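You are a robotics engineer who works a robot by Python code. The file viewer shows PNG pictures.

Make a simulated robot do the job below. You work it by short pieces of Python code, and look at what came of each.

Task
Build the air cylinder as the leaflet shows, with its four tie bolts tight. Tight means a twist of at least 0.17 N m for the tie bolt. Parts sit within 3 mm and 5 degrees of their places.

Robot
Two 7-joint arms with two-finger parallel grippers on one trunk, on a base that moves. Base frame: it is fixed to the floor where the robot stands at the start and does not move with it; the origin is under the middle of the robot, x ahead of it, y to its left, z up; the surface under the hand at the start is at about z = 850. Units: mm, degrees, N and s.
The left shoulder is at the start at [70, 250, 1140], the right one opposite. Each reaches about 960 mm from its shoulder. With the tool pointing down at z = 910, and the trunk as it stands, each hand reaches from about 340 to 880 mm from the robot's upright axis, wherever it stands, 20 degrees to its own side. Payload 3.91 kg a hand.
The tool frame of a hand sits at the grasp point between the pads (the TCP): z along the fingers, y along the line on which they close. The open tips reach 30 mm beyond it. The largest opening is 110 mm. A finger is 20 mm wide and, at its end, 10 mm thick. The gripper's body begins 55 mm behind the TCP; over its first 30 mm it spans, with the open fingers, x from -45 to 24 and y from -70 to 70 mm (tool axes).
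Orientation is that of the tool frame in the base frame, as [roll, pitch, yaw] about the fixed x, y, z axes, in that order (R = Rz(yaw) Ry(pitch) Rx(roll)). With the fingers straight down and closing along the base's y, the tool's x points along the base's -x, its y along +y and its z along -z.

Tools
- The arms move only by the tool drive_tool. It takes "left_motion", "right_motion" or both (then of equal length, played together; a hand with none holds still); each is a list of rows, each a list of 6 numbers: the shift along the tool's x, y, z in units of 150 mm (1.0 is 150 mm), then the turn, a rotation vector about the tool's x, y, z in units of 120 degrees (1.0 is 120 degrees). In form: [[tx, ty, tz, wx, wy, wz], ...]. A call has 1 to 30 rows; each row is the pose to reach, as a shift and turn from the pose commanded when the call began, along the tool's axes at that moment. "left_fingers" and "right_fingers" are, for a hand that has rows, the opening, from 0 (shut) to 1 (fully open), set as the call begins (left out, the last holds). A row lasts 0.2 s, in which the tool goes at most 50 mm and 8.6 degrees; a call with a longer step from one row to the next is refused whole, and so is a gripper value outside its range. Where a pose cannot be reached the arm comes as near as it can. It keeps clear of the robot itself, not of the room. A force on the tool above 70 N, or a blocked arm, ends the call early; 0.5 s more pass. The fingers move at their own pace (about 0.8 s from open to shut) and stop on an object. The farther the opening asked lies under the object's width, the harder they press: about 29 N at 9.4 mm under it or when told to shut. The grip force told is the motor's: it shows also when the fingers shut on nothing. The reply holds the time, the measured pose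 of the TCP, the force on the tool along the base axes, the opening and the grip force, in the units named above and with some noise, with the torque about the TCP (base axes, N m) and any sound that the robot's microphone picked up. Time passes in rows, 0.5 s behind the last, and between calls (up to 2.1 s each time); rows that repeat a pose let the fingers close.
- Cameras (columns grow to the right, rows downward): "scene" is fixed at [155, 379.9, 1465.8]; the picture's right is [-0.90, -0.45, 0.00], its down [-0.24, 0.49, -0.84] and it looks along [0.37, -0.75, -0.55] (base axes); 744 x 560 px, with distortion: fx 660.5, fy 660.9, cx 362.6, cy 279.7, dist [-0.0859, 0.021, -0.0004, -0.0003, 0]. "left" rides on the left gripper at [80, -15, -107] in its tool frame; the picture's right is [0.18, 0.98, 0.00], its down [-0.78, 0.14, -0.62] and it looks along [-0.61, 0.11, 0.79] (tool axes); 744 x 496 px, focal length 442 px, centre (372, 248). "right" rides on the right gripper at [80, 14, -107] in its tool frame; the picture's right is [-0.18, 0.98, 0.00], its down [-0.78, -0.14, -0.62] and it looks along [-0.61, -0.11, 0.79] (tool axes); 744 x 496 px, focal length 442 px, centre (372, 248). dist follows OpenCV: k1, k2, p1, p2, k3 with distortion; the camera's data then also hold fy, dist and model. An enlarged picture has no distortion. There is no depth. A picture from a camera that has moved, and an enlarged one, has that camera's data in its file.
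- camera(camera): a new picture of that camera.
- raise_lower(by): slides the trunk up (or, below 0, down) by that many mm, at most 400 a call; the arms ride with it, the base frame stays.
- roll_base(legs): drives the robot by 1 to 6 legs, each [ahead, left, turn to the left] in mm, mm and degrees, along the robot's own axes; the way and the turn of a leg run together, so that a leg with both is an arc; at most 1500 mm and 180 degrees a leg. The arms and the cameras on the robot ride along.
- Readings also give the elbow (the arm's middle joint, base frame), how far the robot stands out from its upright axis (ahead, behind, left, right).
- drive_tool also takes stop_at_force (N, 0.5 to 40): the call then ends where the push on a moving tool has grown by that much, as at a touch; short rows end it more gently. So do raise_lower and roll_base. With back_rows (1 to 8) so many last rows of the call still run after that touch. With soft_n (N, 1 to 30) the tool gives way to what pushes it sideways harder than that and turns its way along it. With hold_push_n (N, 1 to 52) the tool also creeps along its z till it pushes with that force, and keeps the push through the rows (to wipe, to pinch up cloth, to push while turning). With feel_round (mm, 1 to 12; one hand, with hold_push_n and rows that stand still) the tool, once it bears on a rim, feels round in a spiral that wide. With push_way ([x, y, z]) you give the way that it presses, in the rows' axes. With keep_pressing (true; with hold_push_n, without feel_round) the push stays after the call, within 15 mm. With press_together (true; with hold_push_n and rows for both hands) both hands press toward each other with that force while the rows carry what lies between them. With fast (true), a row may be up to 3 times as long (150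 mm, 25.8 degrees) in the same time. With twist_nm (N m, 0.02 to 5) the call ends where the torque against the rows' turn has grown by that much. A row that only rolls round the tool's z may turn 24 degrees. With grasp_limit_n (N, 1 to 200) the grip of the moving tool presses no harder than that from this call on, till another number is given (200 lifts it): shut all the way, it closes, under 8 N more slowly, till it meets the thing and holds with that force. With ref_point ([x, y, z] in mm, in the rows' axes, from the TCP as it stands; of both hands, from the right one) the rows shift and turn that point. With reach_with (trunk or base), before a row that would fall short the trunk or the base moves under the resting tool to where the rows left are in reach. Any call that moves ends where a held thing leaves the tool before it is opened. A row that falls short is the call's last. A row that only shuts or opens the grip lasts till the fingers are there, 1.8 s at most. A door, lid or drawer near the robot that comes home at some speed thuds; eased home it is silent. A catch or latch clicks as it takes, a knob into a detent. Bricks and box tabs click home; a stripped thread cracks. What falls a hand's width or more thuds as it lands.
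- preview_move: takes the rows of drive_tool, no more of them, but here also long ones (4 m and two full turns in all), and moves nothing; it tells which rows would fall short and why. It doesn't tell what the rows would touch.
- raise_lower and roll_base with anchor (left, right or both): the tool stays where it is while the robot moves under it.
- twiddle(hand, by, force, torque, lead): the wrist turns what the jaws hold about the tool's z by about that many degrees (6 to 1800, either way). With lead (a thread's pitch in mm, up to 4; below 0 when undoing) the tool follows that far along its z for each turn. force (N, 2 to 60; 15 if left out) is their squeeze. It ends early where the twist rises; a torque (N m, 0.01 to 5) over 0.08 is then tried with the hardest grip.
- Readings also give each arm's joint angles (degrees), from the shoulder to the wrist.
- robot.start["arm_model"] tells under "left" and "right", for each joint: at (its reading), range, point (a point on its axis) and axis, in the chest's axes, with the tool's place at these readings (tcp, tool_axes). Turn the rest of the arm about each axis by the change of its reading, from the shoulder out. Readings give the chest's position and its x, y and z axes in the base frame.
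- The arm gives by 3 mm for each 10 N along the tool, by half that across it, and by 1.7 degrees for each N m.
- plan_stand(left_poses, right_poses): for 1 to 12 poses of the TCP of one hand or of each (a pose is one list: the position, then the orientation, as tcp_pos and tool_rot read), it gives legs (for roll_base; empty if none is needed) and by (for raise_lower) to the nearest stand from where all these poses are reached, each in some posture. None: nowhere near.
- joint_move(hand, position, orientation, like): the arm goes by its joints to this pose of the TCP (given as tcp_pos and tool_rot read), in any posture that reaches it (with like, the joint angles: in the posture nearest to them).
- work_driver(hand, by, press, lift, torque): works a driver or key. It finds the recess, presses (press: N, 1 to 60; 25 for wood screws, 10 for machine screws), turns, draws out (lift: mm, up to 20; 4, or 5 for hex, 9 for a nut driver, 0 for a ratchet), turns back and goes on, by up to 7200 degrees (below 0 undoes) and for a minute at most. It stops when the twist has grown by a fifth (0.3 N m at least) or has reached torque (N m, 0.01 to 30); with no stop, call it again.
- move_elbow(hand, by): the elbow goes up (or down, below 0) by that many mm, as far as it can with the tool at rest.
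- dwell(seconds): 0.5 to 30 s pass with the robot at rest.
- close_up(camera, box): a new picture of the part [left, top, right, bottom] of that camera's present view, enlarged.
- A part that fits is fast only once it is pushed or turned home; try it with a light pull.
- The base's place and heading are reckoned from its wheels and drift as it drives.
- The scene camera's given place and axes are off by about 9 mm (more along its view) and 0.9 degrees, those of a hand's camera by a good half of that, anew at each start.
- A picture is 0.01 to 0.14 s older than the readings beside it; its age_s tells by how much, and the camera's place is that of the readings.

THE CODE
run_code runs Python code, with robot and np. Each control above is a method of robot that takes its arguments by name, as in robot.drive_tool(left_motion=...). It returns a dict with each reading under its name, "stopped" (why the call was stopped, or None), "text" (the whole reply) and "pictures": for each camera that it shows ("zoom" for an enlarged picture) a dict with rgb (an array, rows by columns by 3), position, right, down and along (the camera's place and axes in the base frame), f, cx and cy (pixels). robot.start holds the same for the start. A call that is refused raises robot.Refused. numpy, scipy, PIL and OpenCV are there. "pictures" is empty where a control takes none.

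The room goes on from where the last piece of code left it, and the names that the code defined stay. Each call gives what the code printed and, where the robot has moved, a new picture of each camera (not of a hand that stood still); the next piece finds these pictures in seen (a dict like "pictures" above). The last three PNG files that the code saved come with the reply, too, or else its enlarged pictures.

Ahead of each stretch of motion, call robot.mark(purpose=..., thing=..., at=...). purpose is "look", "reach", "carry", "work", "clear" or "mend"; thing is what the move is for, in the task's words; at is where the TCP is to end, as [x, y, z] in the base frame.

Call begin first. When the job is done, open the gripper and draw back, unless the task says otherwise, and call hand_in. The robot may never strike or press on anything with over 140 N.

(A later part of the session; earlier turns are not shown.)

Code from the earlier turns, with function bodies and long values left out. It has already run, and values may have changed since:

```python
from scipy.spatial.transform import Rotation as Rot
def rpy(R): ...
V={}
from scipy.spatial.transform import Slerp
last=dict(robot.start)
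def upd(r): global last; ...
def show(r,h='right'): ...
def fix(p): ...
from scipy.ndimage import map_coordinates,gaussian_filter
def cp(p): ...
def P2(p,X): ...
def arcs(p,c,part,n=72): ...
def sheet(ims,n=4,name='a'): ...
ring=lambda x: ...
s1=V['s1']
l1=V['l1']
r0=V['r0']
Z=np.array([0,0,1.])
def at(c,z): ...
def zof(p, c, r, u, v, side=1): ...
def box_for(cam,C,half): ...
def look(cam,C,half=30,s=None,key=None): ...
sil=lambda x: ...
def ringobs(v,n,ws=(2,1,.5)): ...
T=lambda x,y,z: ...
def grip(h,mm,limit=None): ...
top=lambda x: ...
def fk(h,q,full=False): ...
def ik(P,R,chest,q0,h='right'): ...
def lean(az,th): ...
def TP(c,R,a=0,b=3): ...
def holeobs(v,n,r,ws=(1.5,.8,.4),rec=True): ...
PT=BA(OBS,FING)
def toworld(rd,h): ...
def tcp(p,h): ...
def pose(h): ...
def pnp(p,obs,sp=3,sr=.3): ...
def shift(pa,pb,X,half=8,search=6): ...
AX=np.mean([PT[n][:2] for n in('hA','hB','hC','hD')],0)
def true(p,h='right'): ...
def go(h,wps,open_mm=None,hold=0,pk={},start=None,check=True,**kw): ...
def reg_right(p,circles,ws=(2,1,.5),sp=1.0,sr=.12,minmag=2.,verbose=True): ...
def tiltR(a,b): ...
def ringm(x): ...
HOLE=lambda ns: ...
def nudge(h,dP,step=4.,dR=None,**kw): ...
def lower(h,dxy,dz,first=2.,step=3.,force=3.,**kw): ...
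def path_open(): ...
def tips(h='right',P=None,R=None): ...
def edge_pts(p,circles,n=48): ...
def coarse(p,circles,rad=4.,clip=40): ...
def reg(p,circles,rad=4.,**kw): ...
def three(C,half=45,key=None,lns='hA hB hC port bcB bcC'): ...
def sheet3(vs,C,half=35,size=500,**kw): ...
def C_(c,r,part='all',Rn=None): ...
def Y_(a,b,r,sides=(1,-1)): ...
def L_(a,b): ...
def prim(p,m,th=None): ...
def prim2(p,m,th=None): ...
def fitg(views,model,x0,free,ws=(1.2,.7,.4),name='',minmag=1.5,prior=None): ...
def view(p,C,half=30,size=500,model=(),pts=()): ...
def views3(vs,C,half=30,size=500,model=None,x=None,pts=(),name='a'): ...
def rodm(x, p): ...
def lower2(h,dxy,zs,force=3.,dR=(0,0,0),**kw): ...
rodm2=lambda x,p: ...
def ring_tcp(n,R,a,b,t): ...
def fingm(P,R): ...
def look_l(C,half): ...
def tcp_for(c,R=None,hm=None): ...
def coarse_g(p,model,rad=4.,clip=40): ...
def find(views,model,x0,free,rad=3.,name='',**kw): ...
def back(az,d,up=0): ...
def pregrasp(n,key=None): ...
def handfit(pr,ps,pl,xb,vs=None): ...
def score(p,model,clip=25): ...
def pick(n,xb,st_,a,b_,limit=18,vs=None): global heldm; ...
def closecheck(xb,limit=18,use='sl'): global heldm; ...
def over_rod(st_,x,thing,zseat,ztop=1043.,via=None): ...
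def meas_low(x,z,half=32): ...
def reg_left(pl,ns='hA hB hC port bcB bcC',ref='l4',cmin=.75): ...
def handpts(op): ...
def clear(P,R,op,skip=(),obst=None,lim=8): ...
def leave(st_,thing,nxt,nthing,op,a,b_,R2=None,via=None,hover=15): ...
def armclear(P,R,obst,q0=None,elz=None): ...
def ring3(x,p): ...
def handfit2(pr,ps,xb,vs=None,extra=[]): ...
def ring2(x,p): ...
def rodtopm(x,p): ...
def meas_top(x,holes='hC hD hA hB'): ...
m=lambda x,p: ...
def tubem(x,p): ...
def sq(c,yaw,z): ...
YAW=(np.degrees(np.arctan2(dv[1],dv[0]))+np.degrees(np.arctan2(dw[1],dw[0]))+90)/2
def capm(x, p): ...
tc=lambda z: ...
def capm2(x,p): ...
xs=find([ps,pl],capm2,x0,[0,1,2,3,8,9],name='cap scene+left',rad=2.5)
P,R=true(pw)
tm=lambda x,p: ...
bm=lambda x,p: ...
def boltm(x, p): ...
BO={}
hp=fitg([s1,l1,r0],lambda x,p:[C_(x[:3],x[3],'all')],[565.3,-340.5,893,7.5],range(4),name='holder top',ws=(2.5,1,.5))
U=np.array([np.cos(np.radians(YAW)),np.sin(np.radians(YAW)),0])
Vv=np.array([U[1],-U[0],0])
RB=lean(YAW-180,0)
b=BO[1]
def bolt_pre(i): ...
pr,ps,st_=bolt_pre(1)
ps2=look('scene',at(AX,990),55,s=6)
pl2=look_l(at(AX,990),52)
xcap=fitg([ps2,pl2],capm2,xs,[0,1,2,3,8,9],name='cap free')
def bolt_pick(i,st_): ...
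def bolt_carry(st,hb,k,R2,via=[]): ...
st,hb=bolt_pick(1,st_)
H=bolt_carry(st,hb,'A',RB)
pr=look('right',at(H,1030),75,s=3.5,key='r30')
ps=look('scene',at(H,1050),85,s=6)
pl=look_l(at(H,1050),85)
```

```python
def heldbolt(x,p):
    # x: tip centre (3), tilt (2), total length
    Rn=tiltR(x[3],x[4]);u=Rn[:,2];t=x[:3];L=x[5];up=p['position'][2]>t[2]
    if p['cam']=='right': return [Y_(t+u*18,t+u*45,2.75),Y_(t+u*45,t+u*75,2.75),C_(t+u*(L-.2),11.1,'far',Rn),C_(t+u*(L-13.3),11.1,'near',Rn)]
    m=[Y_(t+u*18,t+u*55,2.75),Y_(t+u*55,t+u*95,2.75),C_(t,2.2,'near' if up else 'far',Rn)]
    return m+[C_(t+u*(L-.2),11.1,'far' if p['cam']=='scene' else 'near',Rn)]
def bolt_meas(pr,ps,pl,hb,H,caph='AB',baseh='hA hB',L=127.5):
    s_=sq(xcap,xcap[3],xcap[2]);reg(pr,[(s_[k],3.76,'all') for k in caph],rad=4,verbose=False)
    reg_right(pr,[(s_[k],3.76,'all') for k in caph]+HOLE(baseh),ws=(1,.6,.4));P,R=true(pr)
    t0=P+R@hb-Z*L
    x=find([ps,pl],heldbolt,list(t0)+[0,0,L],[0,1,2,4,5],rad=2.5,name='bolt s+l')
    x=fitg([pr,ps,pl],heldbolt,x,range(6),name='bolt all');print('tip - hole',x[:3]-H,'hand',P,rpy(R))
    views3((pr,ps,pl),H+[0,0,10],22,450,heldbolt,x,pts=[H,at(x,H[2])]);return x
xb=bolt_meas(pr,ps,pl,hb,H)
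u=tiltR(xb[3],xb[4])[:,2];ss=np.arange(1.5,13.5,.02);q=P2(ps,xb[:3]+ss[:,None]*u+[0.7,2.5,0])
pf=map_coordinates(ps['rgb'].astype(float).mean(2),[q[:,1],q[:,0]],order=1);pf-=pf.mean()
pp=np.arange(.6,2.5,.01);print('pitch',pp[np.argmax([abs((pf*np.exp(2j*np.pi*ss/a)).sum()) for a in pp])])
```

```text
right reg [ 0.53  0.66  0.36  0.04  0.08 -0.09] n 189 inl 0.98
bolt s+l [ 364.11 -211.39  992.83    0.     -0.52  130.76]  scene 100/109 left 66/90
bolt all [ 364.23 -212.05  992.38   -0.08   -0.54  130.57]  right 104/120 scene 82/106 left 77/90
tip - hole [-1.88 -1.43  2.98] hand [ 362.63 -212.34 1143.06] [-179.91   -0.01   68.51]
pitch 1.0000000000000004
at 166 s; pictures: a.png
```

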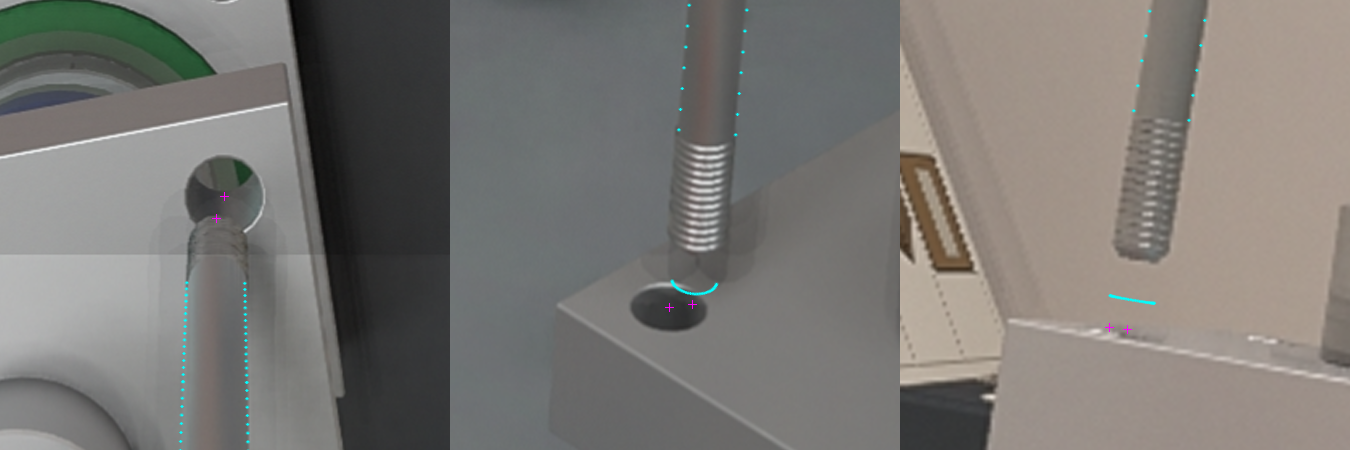

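```python
def bolt_feed(xb,H,k,ztip):
    u=tiltR(xb[3],xb[4])[:,2];tip=xb[:3]+u*(ztip-xb[2]);d=H[:2]-tip[:2];gap=ztip-H[2]
    r=lower2('right',d,[1.2,gap-3,gap-1,gap+1,gap+3,gap+6,gap+10],force=3)
    if r['stopped']: return r
    tot=ztip-gap-10-890.5;n=int(np.ceil(tot/4.9));P,R=pose('right');dd=(PT['h'+k][:2]-H[:2])
    rw=[[float(a) for a in list(R.T@np.array([dd[0]*f,dd[1]*f,-tot*f])/150)+[0,0,0]] for f in np.arange(1,n+1)/n]
    r=upd(robot.drive_tool(right_motion=rw,stop_at_force=4,soft_n=2));show(r);print('   moved',pose('right')[0]-P,-tot);return r
def tip_look(k,z=890.5):
    Hb=PT['h'+k];C=Hb+[0,0,12];pr=look('right',C,40);ps=look('scene',C,30);pl=look_l(C,30)
    m=lambda x,p:[Y_(at(x,z+17),at(x,z+45)+[x[3],x[4],0],2.75)]
    x=find([ps,pl],m,list(at(Hb,z))+[0,0],[0,1],rad=2.5,name='shank');print('off',x[:2]-Hb[:2])
    views3((pr,ps,pl),C,22,450,m,x,pts=[Hb,at(Hb,z)]);return x
r=bolt_feed(xb,H,'A',996.4)
x=tip_look('A')
```

```text
t 168.1 stop: None | right [368.7, -210.9, 1127.6] [-180.0, -0.2, 68.8] F [0.5, 0.1, -0.3] T [-0.03, 0.01, -0.02] open 20.7 grip 22.7 q [108.2, 48.1, -85.7, 112.1, -71.9, 101.4, -2.6]
   > right joints allow a turn about the tool's z of: [180.0, -170.0]
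   moved [  4.2   2.3 -15.1] asked [1.91 1.43] -16.99772891278417
t 172.4 stop: None | right [369.4, -210.6, 1038.7] [-180.0, -0.2, 68.8] F [-0.2, -0.8, -0.3] T [0.0, -0.02, 0.03] open 20.7 grip 22.5 q [100.0, 50.0, -89.0, 116.5, -80.6, 94.5, -1.8]
   > right joints allow a turn about the tool's z of: [170.0, -170.0]
   moved [  0.7   0.3 -88.9] -88.90227108721581
shank [ 367.39 -210.34  890.5     0.      0.  ]  scene 31/32 left 30/31
off [0.42 0.18]
at 172 s; pictures: scene, right, a.png
```

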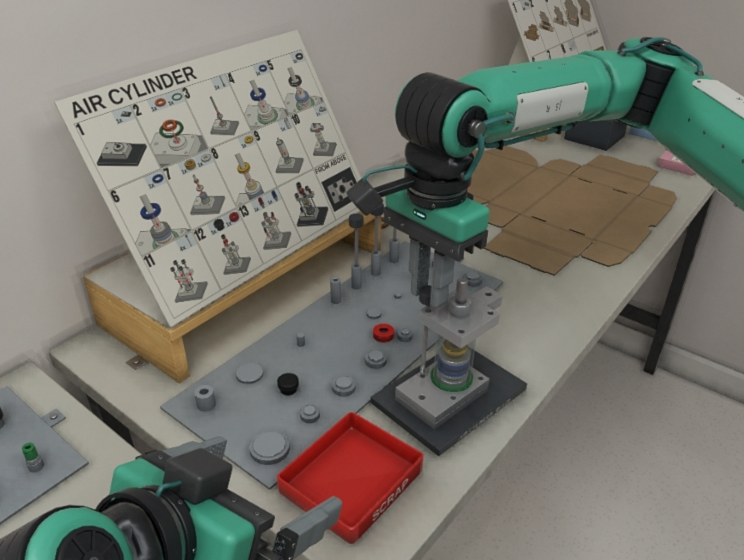

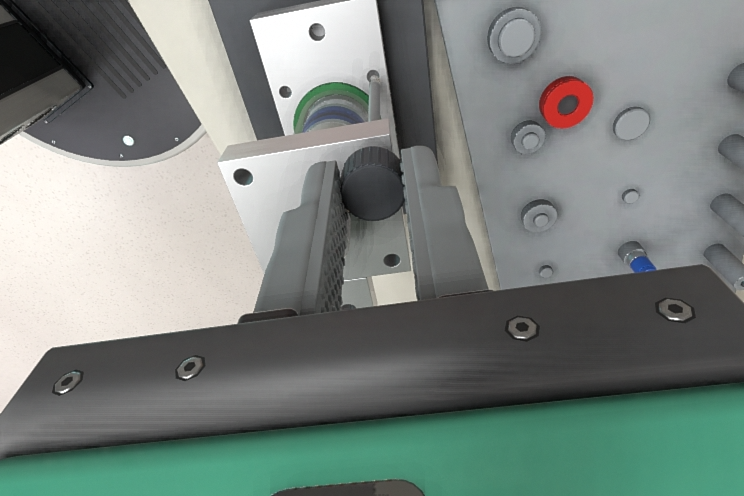

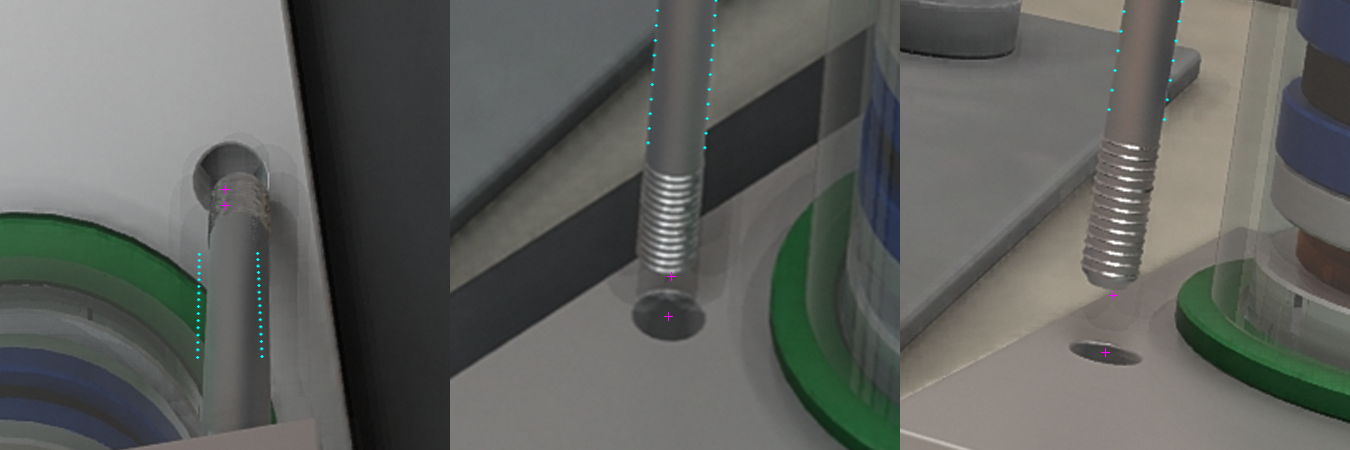

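```python
r=lower2('right',(-.5,-.15),[3,5.5,7,8.5,10,11.5,13,14.5],force=3)
def head_z(k,z0,vs=None,show_=True):
    H=sq(xcap,xcap[3],xcap[2])[k];C=at(H,z0-7);ps=look('scene',C,30);pl=look_l(C,30)
    m=lambda x,p:[C_(x[:3]-Z*.2,11.1,'far' if p['position'][2]>x[2] else 'near'),C_(x[:3]-Z*13.3,11.1,'near')]
    vs=[ps,pl] if vs is None else [dict(s=ps,l=pl)[a] for a in vs]
    x=find(vs,m,list(at(H,z0)),[0,2],rad=3,name='head');
    Hb=PT['h'+k];ps2=look('scene',Hb+[0,0,8],25);pl2=look_l(Hb+[0,0,8],25)
    if show_: sheet([view(ps,C,30,400,m(x,ps)),view(pl,C,30,400,m(x,pl)),view(ps2,Hb+[0,0,8],18,400),view(pl2,Hb+[0,0,8],18,400)],4)
    return x
x=head_z('A',pose('right')[0][2]-20)
```

```text
t 174.3 stop: stopped in row 7 (right hand): the force on the tool changed by as much as was asked; the commanded pose now lies on the row's line, as far along as the tool got | right [369.2, -210.2, 1027.5] [179.9, -0.2, 68.8] F [2.3, -1.5, -0.8] T [-0.01, -0.07, 0.01] open 20.6 grip 22.4 q [98.9, 50.1, -89.5, 116.9, -82.0, 93.6, -1.7]
   > right joints allow a turn about the tool's z of: [170.0, -170.0]
   > stopped in row 7 (right hand): the force on the tool changed by as much as was asked; the commanded pose now lies on the row's line, as far along as the tool got
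   moved [ -0.2   0.4 -11.2] asked (-0.5, -0.15) -14.5
head [ 366.98 -210.61 1006.74]  scene 23/37 left 28/32
at 174 s; pictures: scene, right, a.png
```

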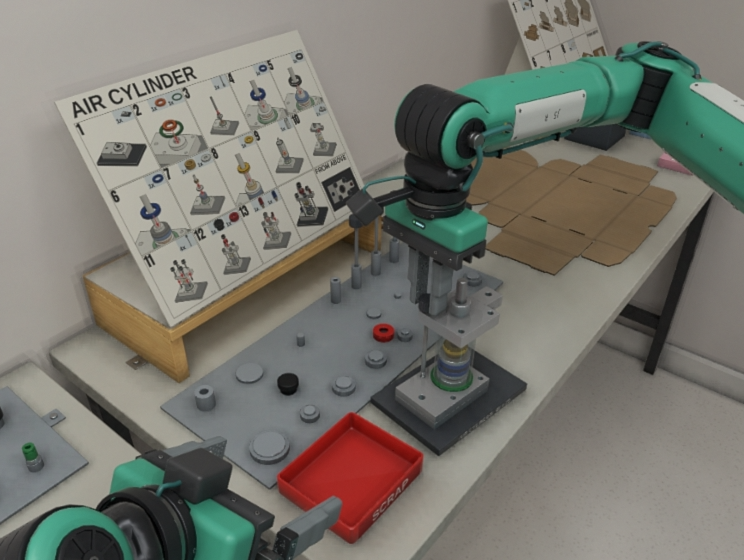

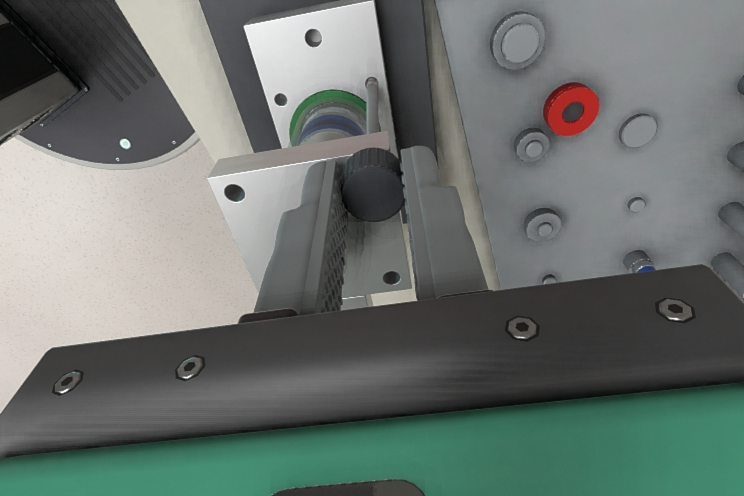

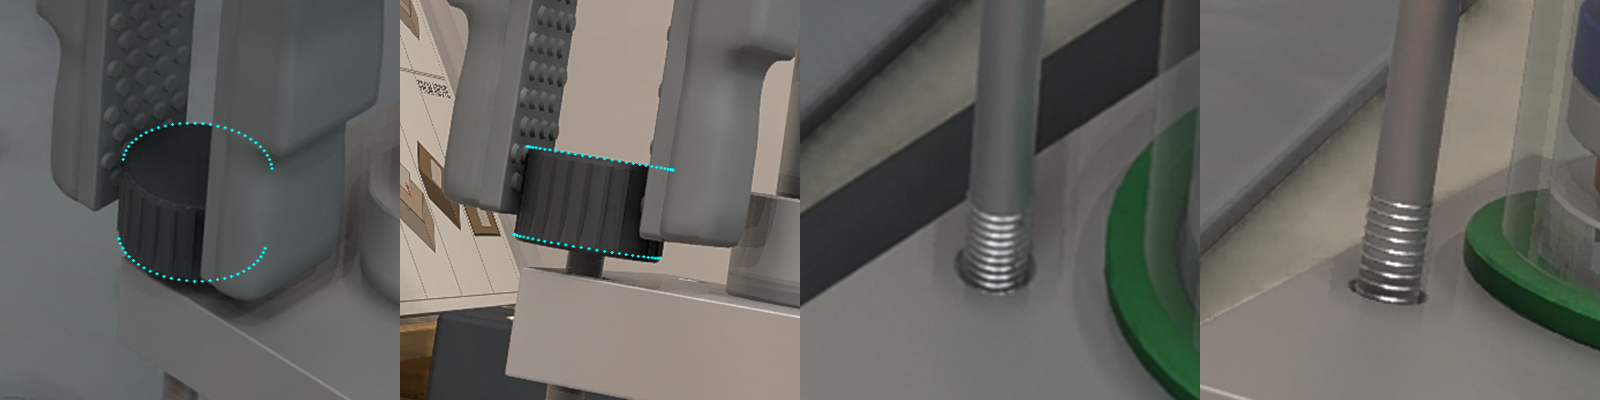

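```python
robot.mark(purpose='work',thing='tie bolt',at=list(pose('right')[0]-[0,0,3.5]))
t0=last['time']
r=upd(robot.twiddle(hand='right',by=100,force=15,torque=0.06,lead=1.0));show(r);print('dt',r['time']-t0);print(r['text'])
x=head_z('A',1006.5)
```

```text
t 180.3 stop: None | right [368.4, -210.5, 1027.4] [-179.6, -0.2, -31.0] F [-1.0, 0.3, 0.0] T [-0.02, 0.0, 0.0] open 32.6 grip 0.0 q [89.3, 49.5, -77.5, 117.0, -85.4, 100.4, 99.0]
   > fingers rolled: 100.0
   > strokes: 2
dt 6.0
time: 180.3
left_tcp_pos: [387.2, 116.7, 1024.9]
left_tool_rot: [-179.9, 61.0, 85.5]
left_wrist_force: [-0.3, 0.3, -0.4]
left_mean force: [-0.31, -0.14, 0.1]
left_torque: [-0.02, 0.01, 0.01]
left_opening: 110.1
left_grasp_force: 0.1
left_joint angles: [54.6, 49.2, -48.6, 111.8, 115.0, -64.1, -46.1]
left_elbow: [161.6, 544.1, 1001.8]
right_tcp_pos: [368.4, -210.5, 1027.4]
right_tool_rot: [-179.6, -0.2, -31.0]
right_wrist_force: [-1.0, 0.3, 0.0]
right_mean force: [0.85, -0.2, -0.22]
right_torque: [-0.02, 0.0, 0.0]
right_opening: 32.6
right_grasp_force: 0.0
right_joint angles: [89.3, 49.5, -77.5, 117.0, -85.4, 100.4, 99.0]
right_elbow: [206.4, -541.3, 1148.1]
trunk travel left (down, up): [-584.0, 356.0]
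robot x, y, heading: [-137.2, -2.2, 0.1]
stands out: [599.0, 290.0, 629.0, 616.0]
chest position: [-132.8, 1.3, 1147.8]
chest axes: [[1.0, 0.0013, -0.0037], [-0.0013, 1.0, 0.0], [0.0037, 0.0, 1.0]]
fingers rolled: 100.0
strokes: 2
head [ 367.54 -210.61 1005.73]  scene 13/38 left 25/40
at 180 s; pictures: scene, right, a.png
```

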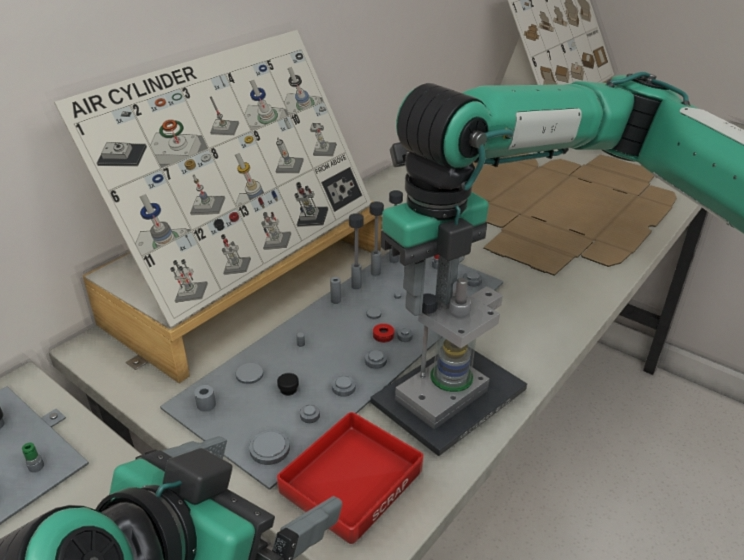

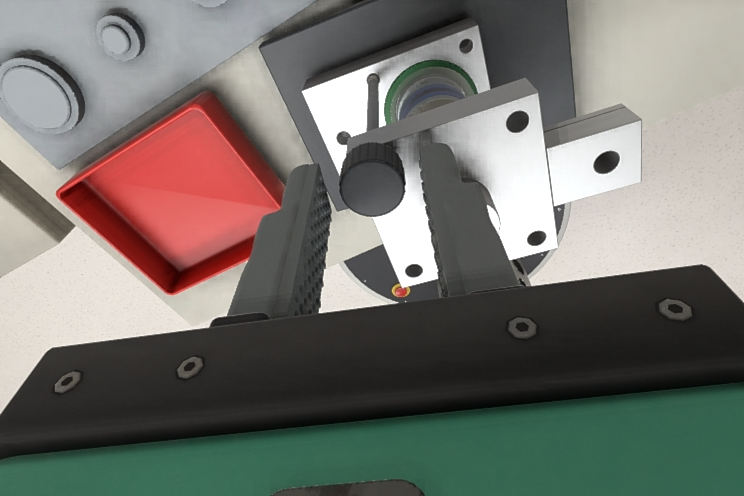

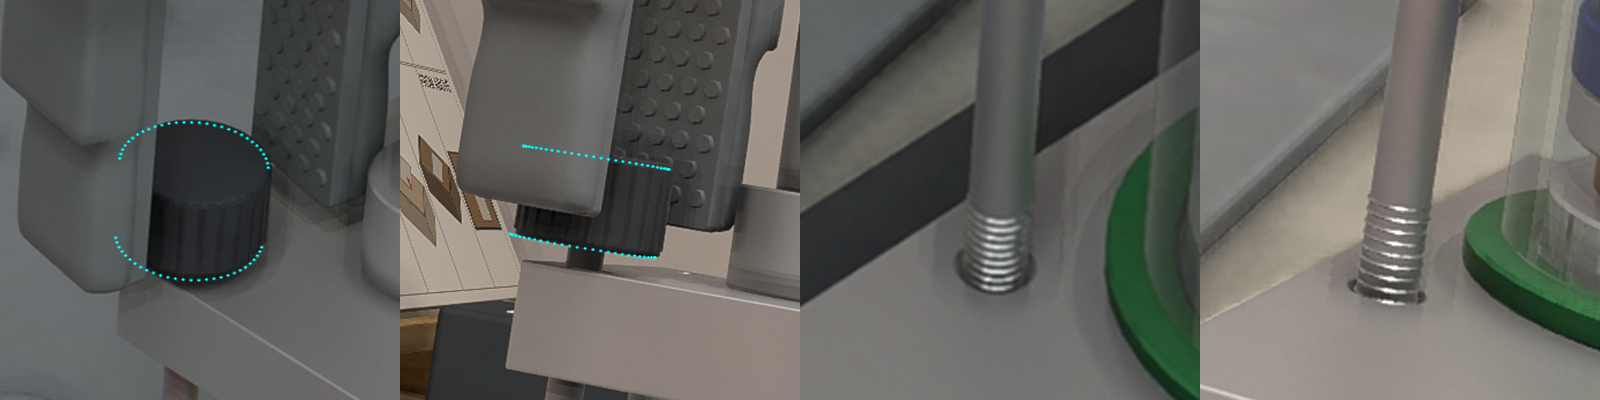

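```python
def roll(deg,fing=None,dz=0,dxy=(0,0),step=24.,**kw):
    P,R=pose('right');t=list(R.T@np.array([dxy[0],dxy[1],dz])/150);n=int(np.ceil(abs(deg)/step-1e-6))
    rw=([[0.]*6] if fing is not None else [])+([t+[0,0,0]] if np.abs(t).max()>0 else [])+[t+[0,0,deg*(i+1)/n/120*0.9999] for i in range(n)]
    a={} if fing is None else {'right_fingers':fing/110.}
    r=upd(robot.drive_tool(right_motion=[[float(v) for v in q] for q in rw],**a,**kw))
    extra=[l for l in r['text'].split('\n') if not l.startswith(('time','left_','right_','trunk','robot x','stands','chest','right joints'))]
    print('t',r['time'],r['right_tcp_pos'],r['right_tool_rot'],'F',r['right_wrist_force'],'Tz',r['right_torque'][2],'op',r['right_opening'],'g',r['right_grasp_force'],extra)
    return r
def yaw_now(): return rpy(pose('right')[1])[2]
wrap=lambda a:(a+180)%360-180
def hz(k,z0):
    H=sq(xcap,xcap[3],xcap[2])[k];C=at(H,z0-7);pl=look_l(C,30)
    m=lambda x,p:[C_(x[:3]-Z*13.5,11.1,'near')]
    return pl,find([pl],m,list(at(H,z0)),[2],rad=1.5)[2]
Y0={'A':71.7,'C':71.7,'B':161.7,'D':161.7}
roll(wrap(yaw_now()-Y0['A']),dz=-3.0)
r=roll(96,fing=0,grasp_limit_n=9,twist_nm=.08)
r=roll(wrap(yaw_now()-Y0['A']),fing=28.5)
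x=head_z('A',1005.6)
```

```text
t 182.0 [368.0, -211.1, 1023.6] [179.9, -0.1, 71.9] F [0.0, 0.8, 0.9] Tz 0.01 op 32.6 g 0.2 []
t 184.4 [369.3, -211.4, 1023.6] [-179.7, -0.2, -24.3] F [3.9, -1.1, 0.4] Tz 0.01 op 21.6 g 8.3 []
t 186.4 [367.9, -209.2, 1023.7] [179.7, -0.2, 71.7] F [-0.2, 0.2, 1.4] Tz 0.01 op 28.4 g 0.0 []
head [ 367.35 -210.61 1007.1 ]  scene 16/37 left 26/28
at 186 s; pictures: scene, right, a.png
```

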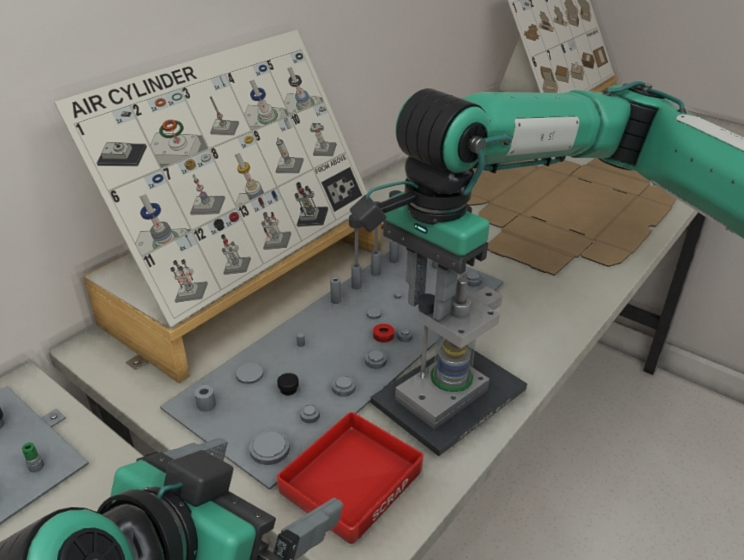

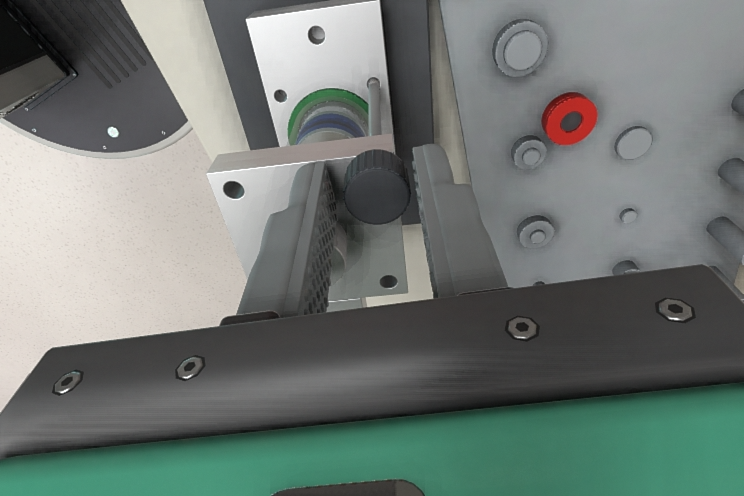

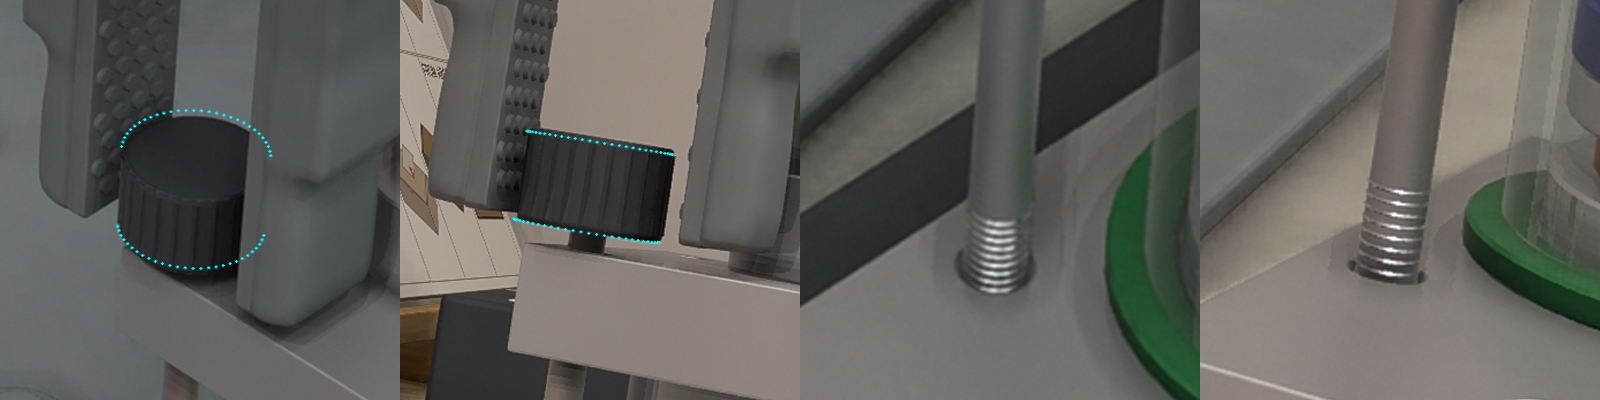

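```python
def head_off(zt):
    """offset of the bolt head from the tool axis (world xy), from the hand camera"""
    P,R=pose('right');c=at(P,zt);p=look('right',c,20)
    m=lambda x,p:[C_(x[:3]-Z*.2,11.1,'far'),C_(x[:3]-Z*13.3,11.1,'near')]
    x=find([p],m,list(c),[0,1],rad=3);return x[:2]-P[:2]
def gap(k):
    """height of the head's underside over the cap, from the left camera"""
    H=sq(xcap,xcap[3],xcap[2])[k];C=H+[0,0,3];pl=look_l(C,36)
    s_=sq(xcap,xcap[3],xcap[2]);c=xcap[:3];u,v=s_['u'],s_['v']
    m=lambda x,p:[L_(x[:3]+u*34+v*30,x[:3]+u*34-v*30),L_(x[:3]+u*34+v*30-16*Z,x[:3]+u*34-v*30-16*Z),L_(x[:3]+u*34+v*34-Z,x[:3]+u*34+v*34-15*Z),L_(x[:3]+u*34-v*34-Z,x[:3]+u*34-v*34-15*Z)]
    x=find([pl],m,c,[0,2],rad=3.5);e=P2(pl,x)[0]-P2(pl,c)[0];pl['cx']+=e[0];pl['cy']+=e[1]
    return pl,H
def rundown(k,maxn=14,zt=1005.,d0=None):
    for i in range(maxn):
        d=head_off(zt) if d0 is None or i else np.array(d0)
        dd=np.clip(d*.6,-1,1) if np.linalg.norm(d)>.8 else np.zeros(2)
        print('stroke',i,'head off',d)
        r=roll(96,fing=0,dxy=dd,grasp_limit_n=9,twist_nm=.08)
        if r['stopped']: return r
        if i<maxn-1: roll(wrap(yaw_now()-Y0[k]),fing=28.5)
    return r
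r=rundown('A',9)
pl,H=gap('A');ps=look('scene',H,30);views3((ps,pl),H+[0,0,4],25,450,pts=[H])
```

```text
stroke 0 head off [ 1.3  -0.57]
t 188.5 [369.7, -210.7, 1023.9] [-179.8, 0.0, -24.9] F [-1.2, -3.2, 0.1] Tz 0.02 op 21.4 g 8.4 []
t 190.4 [370.0, -211.2, 1023.5] [-179.9, -0.2, 72.3] F [0.1, 0.0, -1.1] Tz 0.02 op 28.2 g 0.1 []
stroke 1 head off [0.02 0.74]
t 192.3 [369.3, -210.4, 1024.3] [-180.0, 0.2, -24.1] F [-3.9, -0.4, -0.3] Tz -0.01 op 21.0 g 8.5 []
t 194.0 [368.8, -211.1, 1024.8] [179.9, -0.4, 72.0] F [-0.7, -0.1, -1.3] Tz 0.0 op 29.0 g 0.0 []
stroke 2 head off [0.09 0.91]
t 196.5 [369.2, -211.4, 1025.2] [179.9, -0.1, -24.3] F [0.1, -1.6, 0.7] Tz 0.01 op 21.0 g 8.0 []
t 198.4 [369.0, -211.5, 1025.1] [179.9, -0.1, 72.2] F [-0.4, -0.2, 0.0] Tz -0.01 op 28.8 g 0.1 []
stroke 3 head off [ 0.56 -0.54]
t 200.5 [370.3, -212.1, 1024.5] [-179.8, 0.1, -23.9] F [-0.2, -0.7, 0.1] Tz -0.01 op 20.9 g 6.7 []
t 202.0 [368.9, -210.6, 1025.1] [-179.9, -0.1, 71.9] F [-0.8, 0.0, 0.6] Tz 0.01 op 29.0 g 0.0 []
stroke 4 head off [-0.03 -0.43]
t 204.2 [369.8, -211.5, 1024.4] [-179.7, -0.2, -24.4] F [1.5, -1.6, -0.7] Tz 0.02 op 21.3 g 8.1 []
t 206.2 [369.8, -209.9, 1024.8] [179.8, -0.1, 71.8] F [-0.5, -0.2, 1.1] Tz 0.02 op 28.2 g 0.1 []
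stroke 5 head off [-0.04  0.2 ]
t 208.3 [369.2, -211.4, 1024.2] [-180.0, -0.4, -24.3] F [-0.6, -1.6, 0.0] Tz 0.04 op 21.2 g 7.9 []
t 210.0 [369.3, -211.4, 1024.6] [179.7, -0.3, 72.2] F [-1.5, -0.3, 0.1] Tz 0.02 op 28.3 g 0.1 []
stroke 6 head off [0.46 0.36]
t 211.9 [369.4, -211.5, 1024.1] [-179.9, -0.1, -24.5] F [1.1, -2.0, 0.3] Tz 0.02 op 21.5 g 7.9 []
t 213.5 [368.5, -210.1, 1026.0] [179.7, 0.0, 72.0] F [-0.6, -0.1, -0.6] Tz -0.01 op 28.2 g 0.1 []
stroke 7 head off [ 0.23 -0.82]
t 215.8 [369.5, -210.9, 1024.9] [-179.7, -0.2, -24.5] F [1.2, -4.2, 3.0] Tz 0.01 op 21.3 g 7.9 []
t 218.6 [370.4, -211.0, 1024.8] [180.0, -0.3, 72.3] F [0.3, -1.1, -0.8] Tz 0.03 op 28.3 g 0.0 []
stroke 8 head off [0.32 0.36]
t 220.7 [370.8, -210.9, 1023.4] [-179.8, -0.2, -24.0] F [0.9, -2.2, 0.5] Tz -0.02 op 20.7 g 8.6 []
at 221 s; pictures: scene, right, a.png
```

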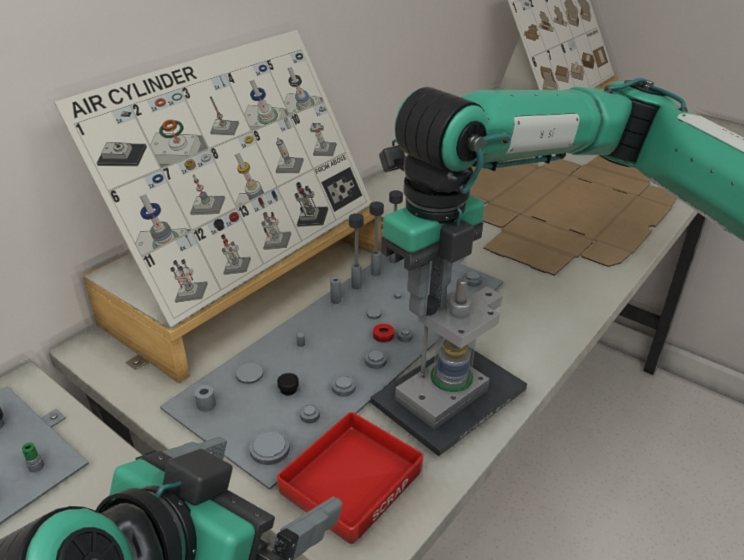

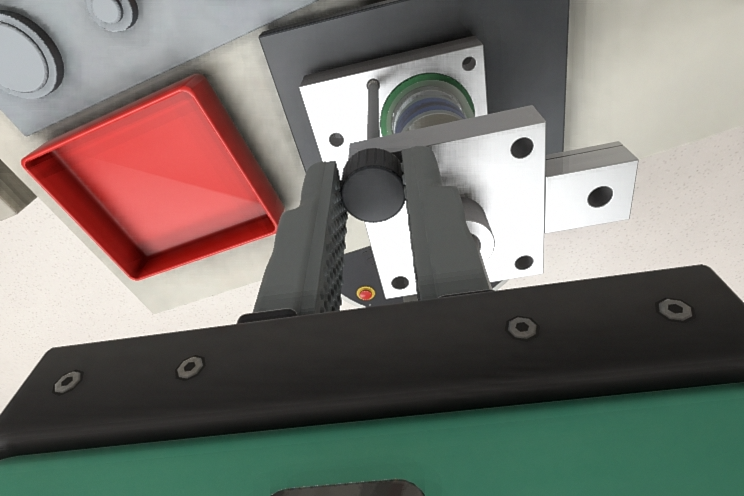

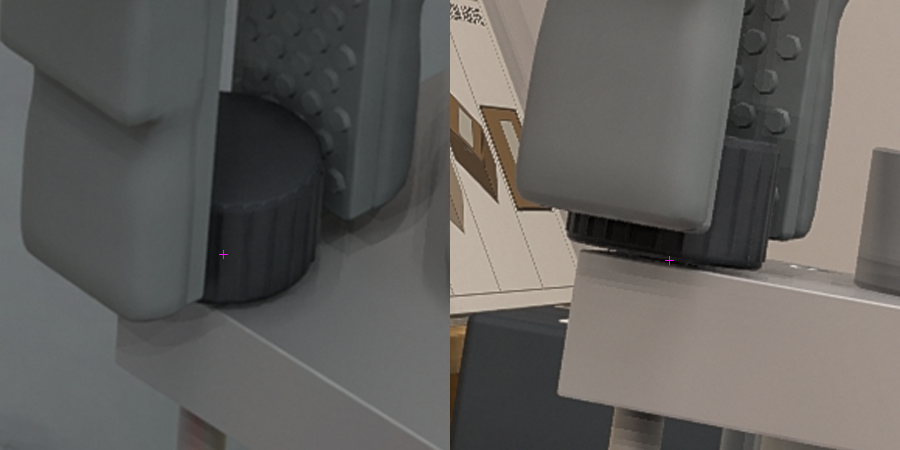

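```python
def next_bolt(i,via=[]):
    P,R=pose('right');b=BO[i];b[3:5]=0;b[2]=980.5
    robot.mark(purpose='clear',thing='tie bolt',at=list(P+[0,0,50]))
    grip('right',30)
    robot.mark(purpose='reach',thing='tie bolt',at=list(at(b,1000.3)))
    sl=Slerp([0,1],Rot.from_matrix([R,RB]))
    go('right',[(P+[0,0,58],R)]+[(np.array(v,float),sl(f).as_matrix()) for v,f in via]+[(at(b,1050),RB),(at(b,1019),RB)],pk=dict(blend=14,acc=12))
    return bolt_pre(i)
def cap_now():
    global xcap
    ps2=look('scene',at(AX,990),55,s=6)
    def m(x,p):
        s=sq([0,0],x[3],0);T=lambda a:x[:3]+a;u,v=s['u'],s['v'];h=34;t=Z*16
        return [L_(T(u*h+v*15),T(u*h-v*15)),L_(T(u*h+v*30-t),T(u*h-v*30-t)),L_(T(u*h+v*h-Z),T(u*h+v*h-Z*15)),L_(T(u*h-v*h-Z),T(u*h-v*h-Z*15)),L_(T(u*30-v*h-t),T(-u*30-v*h-t)),C_(T(-u*54.1),4.4,'all')]+[C_(T(s[k]),3.76,'all') for k in FREE if k!='D']
    xcap=fitg([ps2],m,xcap,[0,1,3],name='cap',ws=(1.5,.8,.4));return ps2
FREE='BCD'
pr,ps,st_=next_bolt(2,via=[((440,-270,1078),.4)])
ps2=cap_now();b=BO[2]
sheet([view(pr,b[:3]-[0,0,30],50,400,boltm(b,pr)),view(ps,b[:3],40,400,boltm(b,ps),tips('right',*st_)),view(ps2,at(AX,990),55,400)],3)
```

```text
t 221.4 stop: None | right [369.7, -210.6, 1024.2] [-179.8, -0.1, -24.0] F [-0.1, -0.2, -0.6] T [0.02, -0.01, 0.0] open 30.1 grip 0.0 q [88.8, 49.2, -76.5, 116.7, -85.3, 101.3, 91.8]
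   > right joints allow a turn about the tool's z of: [80.0, -260.0]
t 225.4 stop: None | right [557.1, -390.2, 1019.5] [-180.0, -0.1, 68.7] F [-0.4, -0.6, -0.5] T [0.03, 0.02, 0.04] open 30.1 grip 0.1 q [92.0, 48.0, -82.5, 74.2, -91.2, 98.7, -42.5]
   > right joints allow a turn about the tool's z of: [210.0, -120.0]
   rows 18 moved-asked [ 0.53 -1.28  0.5 ] rot err [ 0.09 -0.04 -0.01]
right reg [ 0.36 -0.03  0.29 -0.15  0.02  0.  ] n 70 inl 0.97
[ 555.06 -390.03 1019.79] [179.96   0.05  68.7 ]
cap [ 332.51 -224.94  989.4    68.45    3.76   54.1     4.4    34.     -0.25    0.24   11.96   19.71]  scene 216/297
at 225 s; pictures: scene, right, a.png
```

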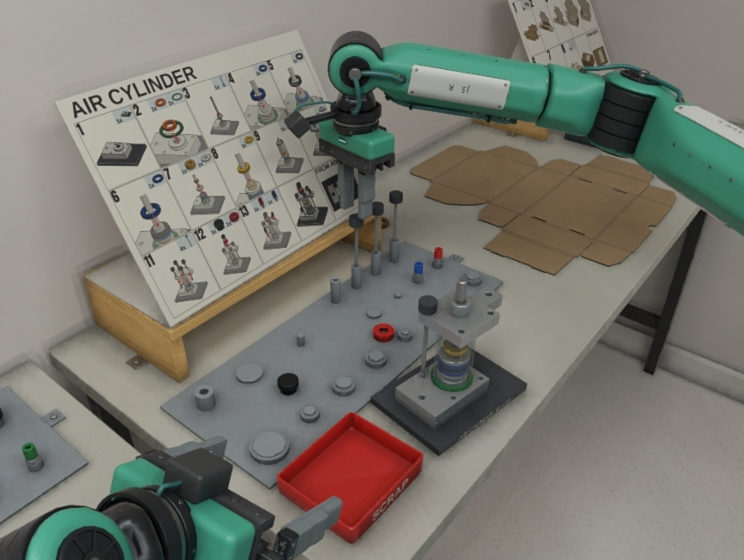

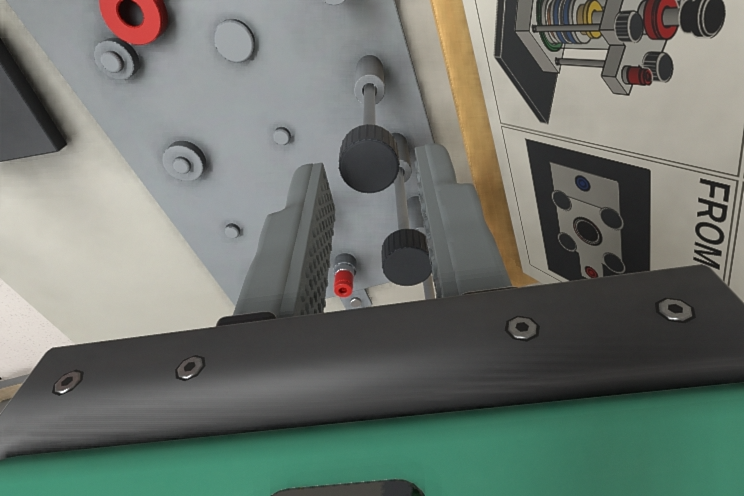

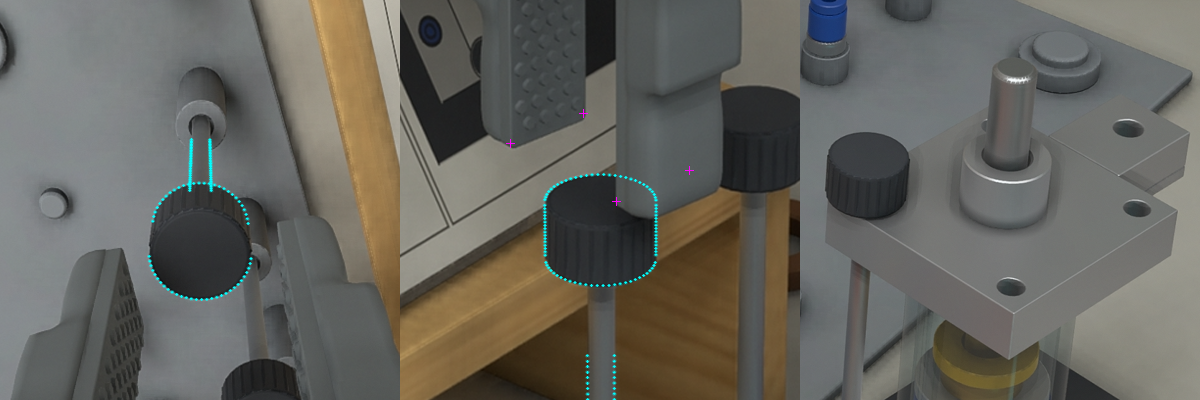

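```python
LSH=np.array([2.3,-1.2])
def look_l(C,half):
    pl=look('left',C,half);pl['d']=V['l4']['d'].copy();pl['rd']=V['l4']['rd'];fix(pl);pl['cx']+=LSH[0]*pl['f']/2650;pl['cy']+=LSH[1]*pl['f']/2650;return pl
def reg_l():
    global LSH
    C=at(AX+35*U[:2],885);p=look_l(C,42)
    m=lambda x,p:[C_(PT['port']+x[:3]-PT['port'],4.3,'all'),L_(x[:3]-PT['port']+PT['bcB']+Vv*3,x[:3]-PT['port']+PT['bcB']+Vv*60),L_(x[:3]-PT['port']+PT['bcB']-Z,x[:3]-PT['port']+PT['bcB']-Z*10)]
    s=coarse_g(p,m(PT['port'],p),4.);x=fitg([p],lambda x,p:m(x,p)[:1],PT['port']+s,[0,2],ws=(.6,.4))
    LSH=LSH+(P2(p,x)[0]-P2(p,PT['port'])[0])*2650/p['f'];print('left shift',LSH)
def bolt_pick(i,st_):
    b=BO[i];go('right',[(at(b,997.3),RB)],start=st_,pk=dict(acc=6))
    grip('right',0,24)
    pr,ps,st=bolt_pre(i);assert 19<last['right_opening']<24
    hb=st[1].T@(b[:3]-st[0]);print('head top in tool',hb);return st,hb
def bolt_meas(hb,H,caph,baseh,L=126.6,use='sl'):
    reg_l();pr=look('right',at(H,1030),75,s=3.5);ps=look('scene',at(H,1050),85,s=6);pl=look_l(at(H,1050),85)
    s_=sq(xcap,xcap[3],xcap[2]);cs=[(s_[k],4.4 if k=='E' else 3.76,'all') for k in caph];reg(pr,cs,rad=4,verbose=False)
    reg_right(pr,cs+HOLE(baseh),ws=(1,.6,.4));P,R=true(pr)
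    t0=P+R@hb-Z*L;vs=[dict(s=ps,l=pl)[a] for a in use]
    def m(x,p):
        Rn=tiltR(x[3],x[4]);u=Rn[:,2];t=x[:3]
        if p['cam']=='right': return [Y_(t+u*18,t+u*45,2.75),Y_(t+u*45,t+u*75,2.75),C_(t+u*(L-.2),11.1,'far',Rn),C_(t+u*(L-13.3),11.1,'near',Rn)]
        return [Y_(t+u*18,t+u*55,2.75),Y_(t+u*55,t+u*95,2.75),C_(t+u*(L-.2),11.1,'far' if p['cam']=='scene' else 'near',Rn)]
    x=fitg([pr]+vs,m,list(t0)+[0,0],range(5),ws=(2,1.2,.7,.4),name='bolt');print('tip - hole',x[:3]-H,'hand',P,rpy(R))
    views3((pr,ps,pl),H+[0,0,12],24,400,lambda x,p:m(x,p)+[C_(x[:3],2.2,'all')],x,pts=[H]);return x
st,hb=bolt_pick(2,st_)
H=bolt_carry(st,hb,'C',RB)
xb=bolt_meas(hb,H,'BCD','hB')
```

```text
t 226.5 stop: None | right [556.0, -388.2, 997.5] [-180.0, -0.1, 68.7] F [-0.5, -0.4, -0.1] T [0.03, 0.01, -0.03] open 30.1 grip 0.0 q [90.1, 48.4, -82.8, 75.2, -91.9, 96.8, -41.9]
   > right joints allow a turn about the tool's z of: [210.0, -130.0]
   rows 4 moved-asked [-0.21  0.69  0.49] rot err [-0.06 -0.02 -0.01]
t 227.3 stop: None | right [555.8, -387.8, 997.4] [-180.0, 0.0, 68.7] F [0.9, -1.0, 0.6] T [-0.05, -0.03, 0.02] open 20.3 grip 22.3 q [90.1, 48.3, -82.8, 75.3, -91.9, 96.9, -41.8]
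   > right joints allow a turn about the tool's z of: [210.0, -130.0]
right reg [1.38 0.15 1.18 0.01 0.07 0.  ] n 62 inl 0.76
[ 554.78 -387.45  998.58] [-179.93    0.01   68.7 ]
head top in tool [-1.4  -0.09 18.08]
t 230.8 stop: None | right [300.5, -239.0, 1141.1] [-179.9, -0.1, 68.7] F [-0.7, 0.1, -0.5] T [0.02, -0.03, 0.01] open 20.3 grip 22.5 q [112.0, 55.6, -83.2, 121.9, -65.7, 103.8, 1.5]
   > right joints allow a turn about the tool's z of: [180.0, -170.0]
   rows 15 moved-asked [ 0.12 -0.35 -0.3 ] rot err [ 0.14  0.13 -0.01]
left shift [ 2.82 -1.76]
right reg [-0.89  0.83 -0.4   0.04  0.04  0.01] n 92 inl 0.93
bolt [ 298.22 -237.55  997.1     0.55   -0.56]  right 118/121 scene 59/86 left 84/88
tip - hole [-0.56  2.02  7.7 ] hand [ 297.21 -237.97 1140.7 ] [-179.85   -0.12   68.71]
at 231 s; pictures: scene, right, a.png
```

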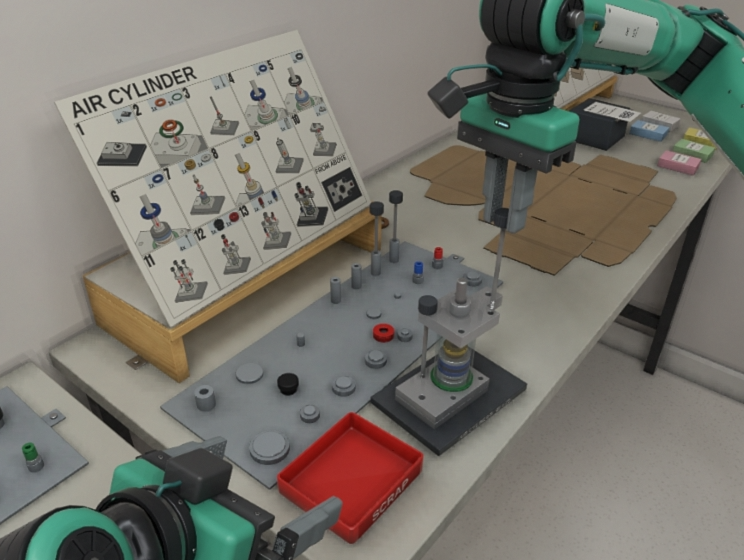

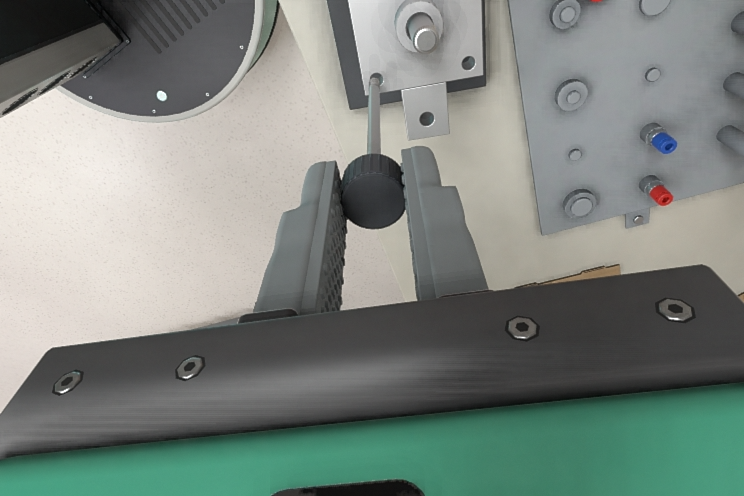

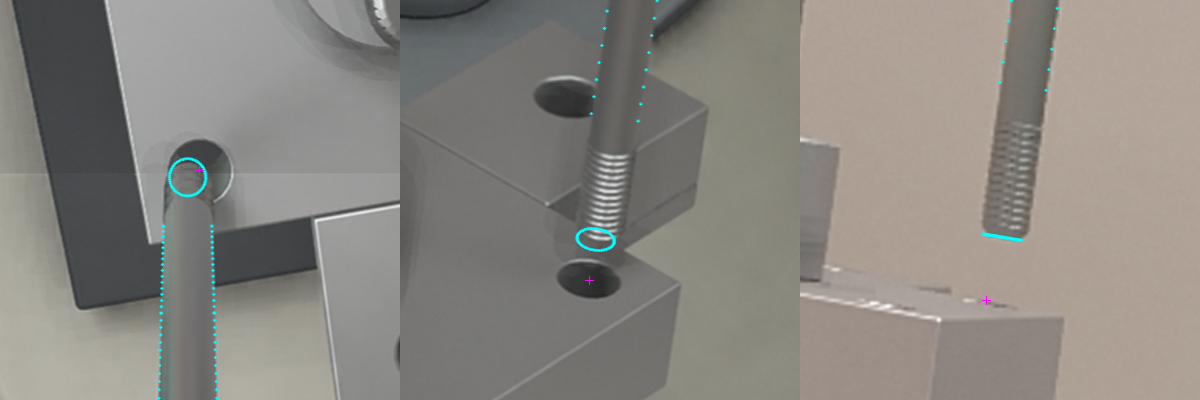

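```python
xb[:2]=H[:2]+[-1.05,1.5]
r=bolt_feed(xb,H,'C',xb[2])
reg_l();x=tip_look('C')
```

```text
t 232.5 stop: None | right [301.6, -241.2, 1121.9] [-179.9, -0.1, 68.7] F [-1.1, -0.1, -1.1] T [-0.03, -0.01, 0.01] open 20.3 grip 22.1 q [110.2, 56.4, -83.9, 123.1, -67.7, 102.6, 1.2]
   > right joints allow a turn about the tool's z of: [180.0, -170.0]
   moved [  1.1  -2.2 -19.2] asked [ 1.05 -1.5 ] -17.696939252369816
t 236.8 stop: None | right [301.2, -240.7, 1033.8] [-179.9, -0.1, 68.7] F [0.5, 0.1, 0.7] T [0.01, 0.02, -0.02] open 20.3 grip 21.9 q [101.0, 58.6, -87.7, 128.1, -78.3, 95.5, 1.5]
   > right joints allow a turn about the tool's z of: [170.0, -170.0]
   moved [ -0.4   0.5 -88.1] -88.90227108721581
left shift [ 2.44 -1.6 ]
shank [ 299.32 -241.02  890.5     0.      0.  ]  scene 32/32 left 32/32
off [-0.17 -0.81]
at 237 s; pictures: scene, right, a.png
```

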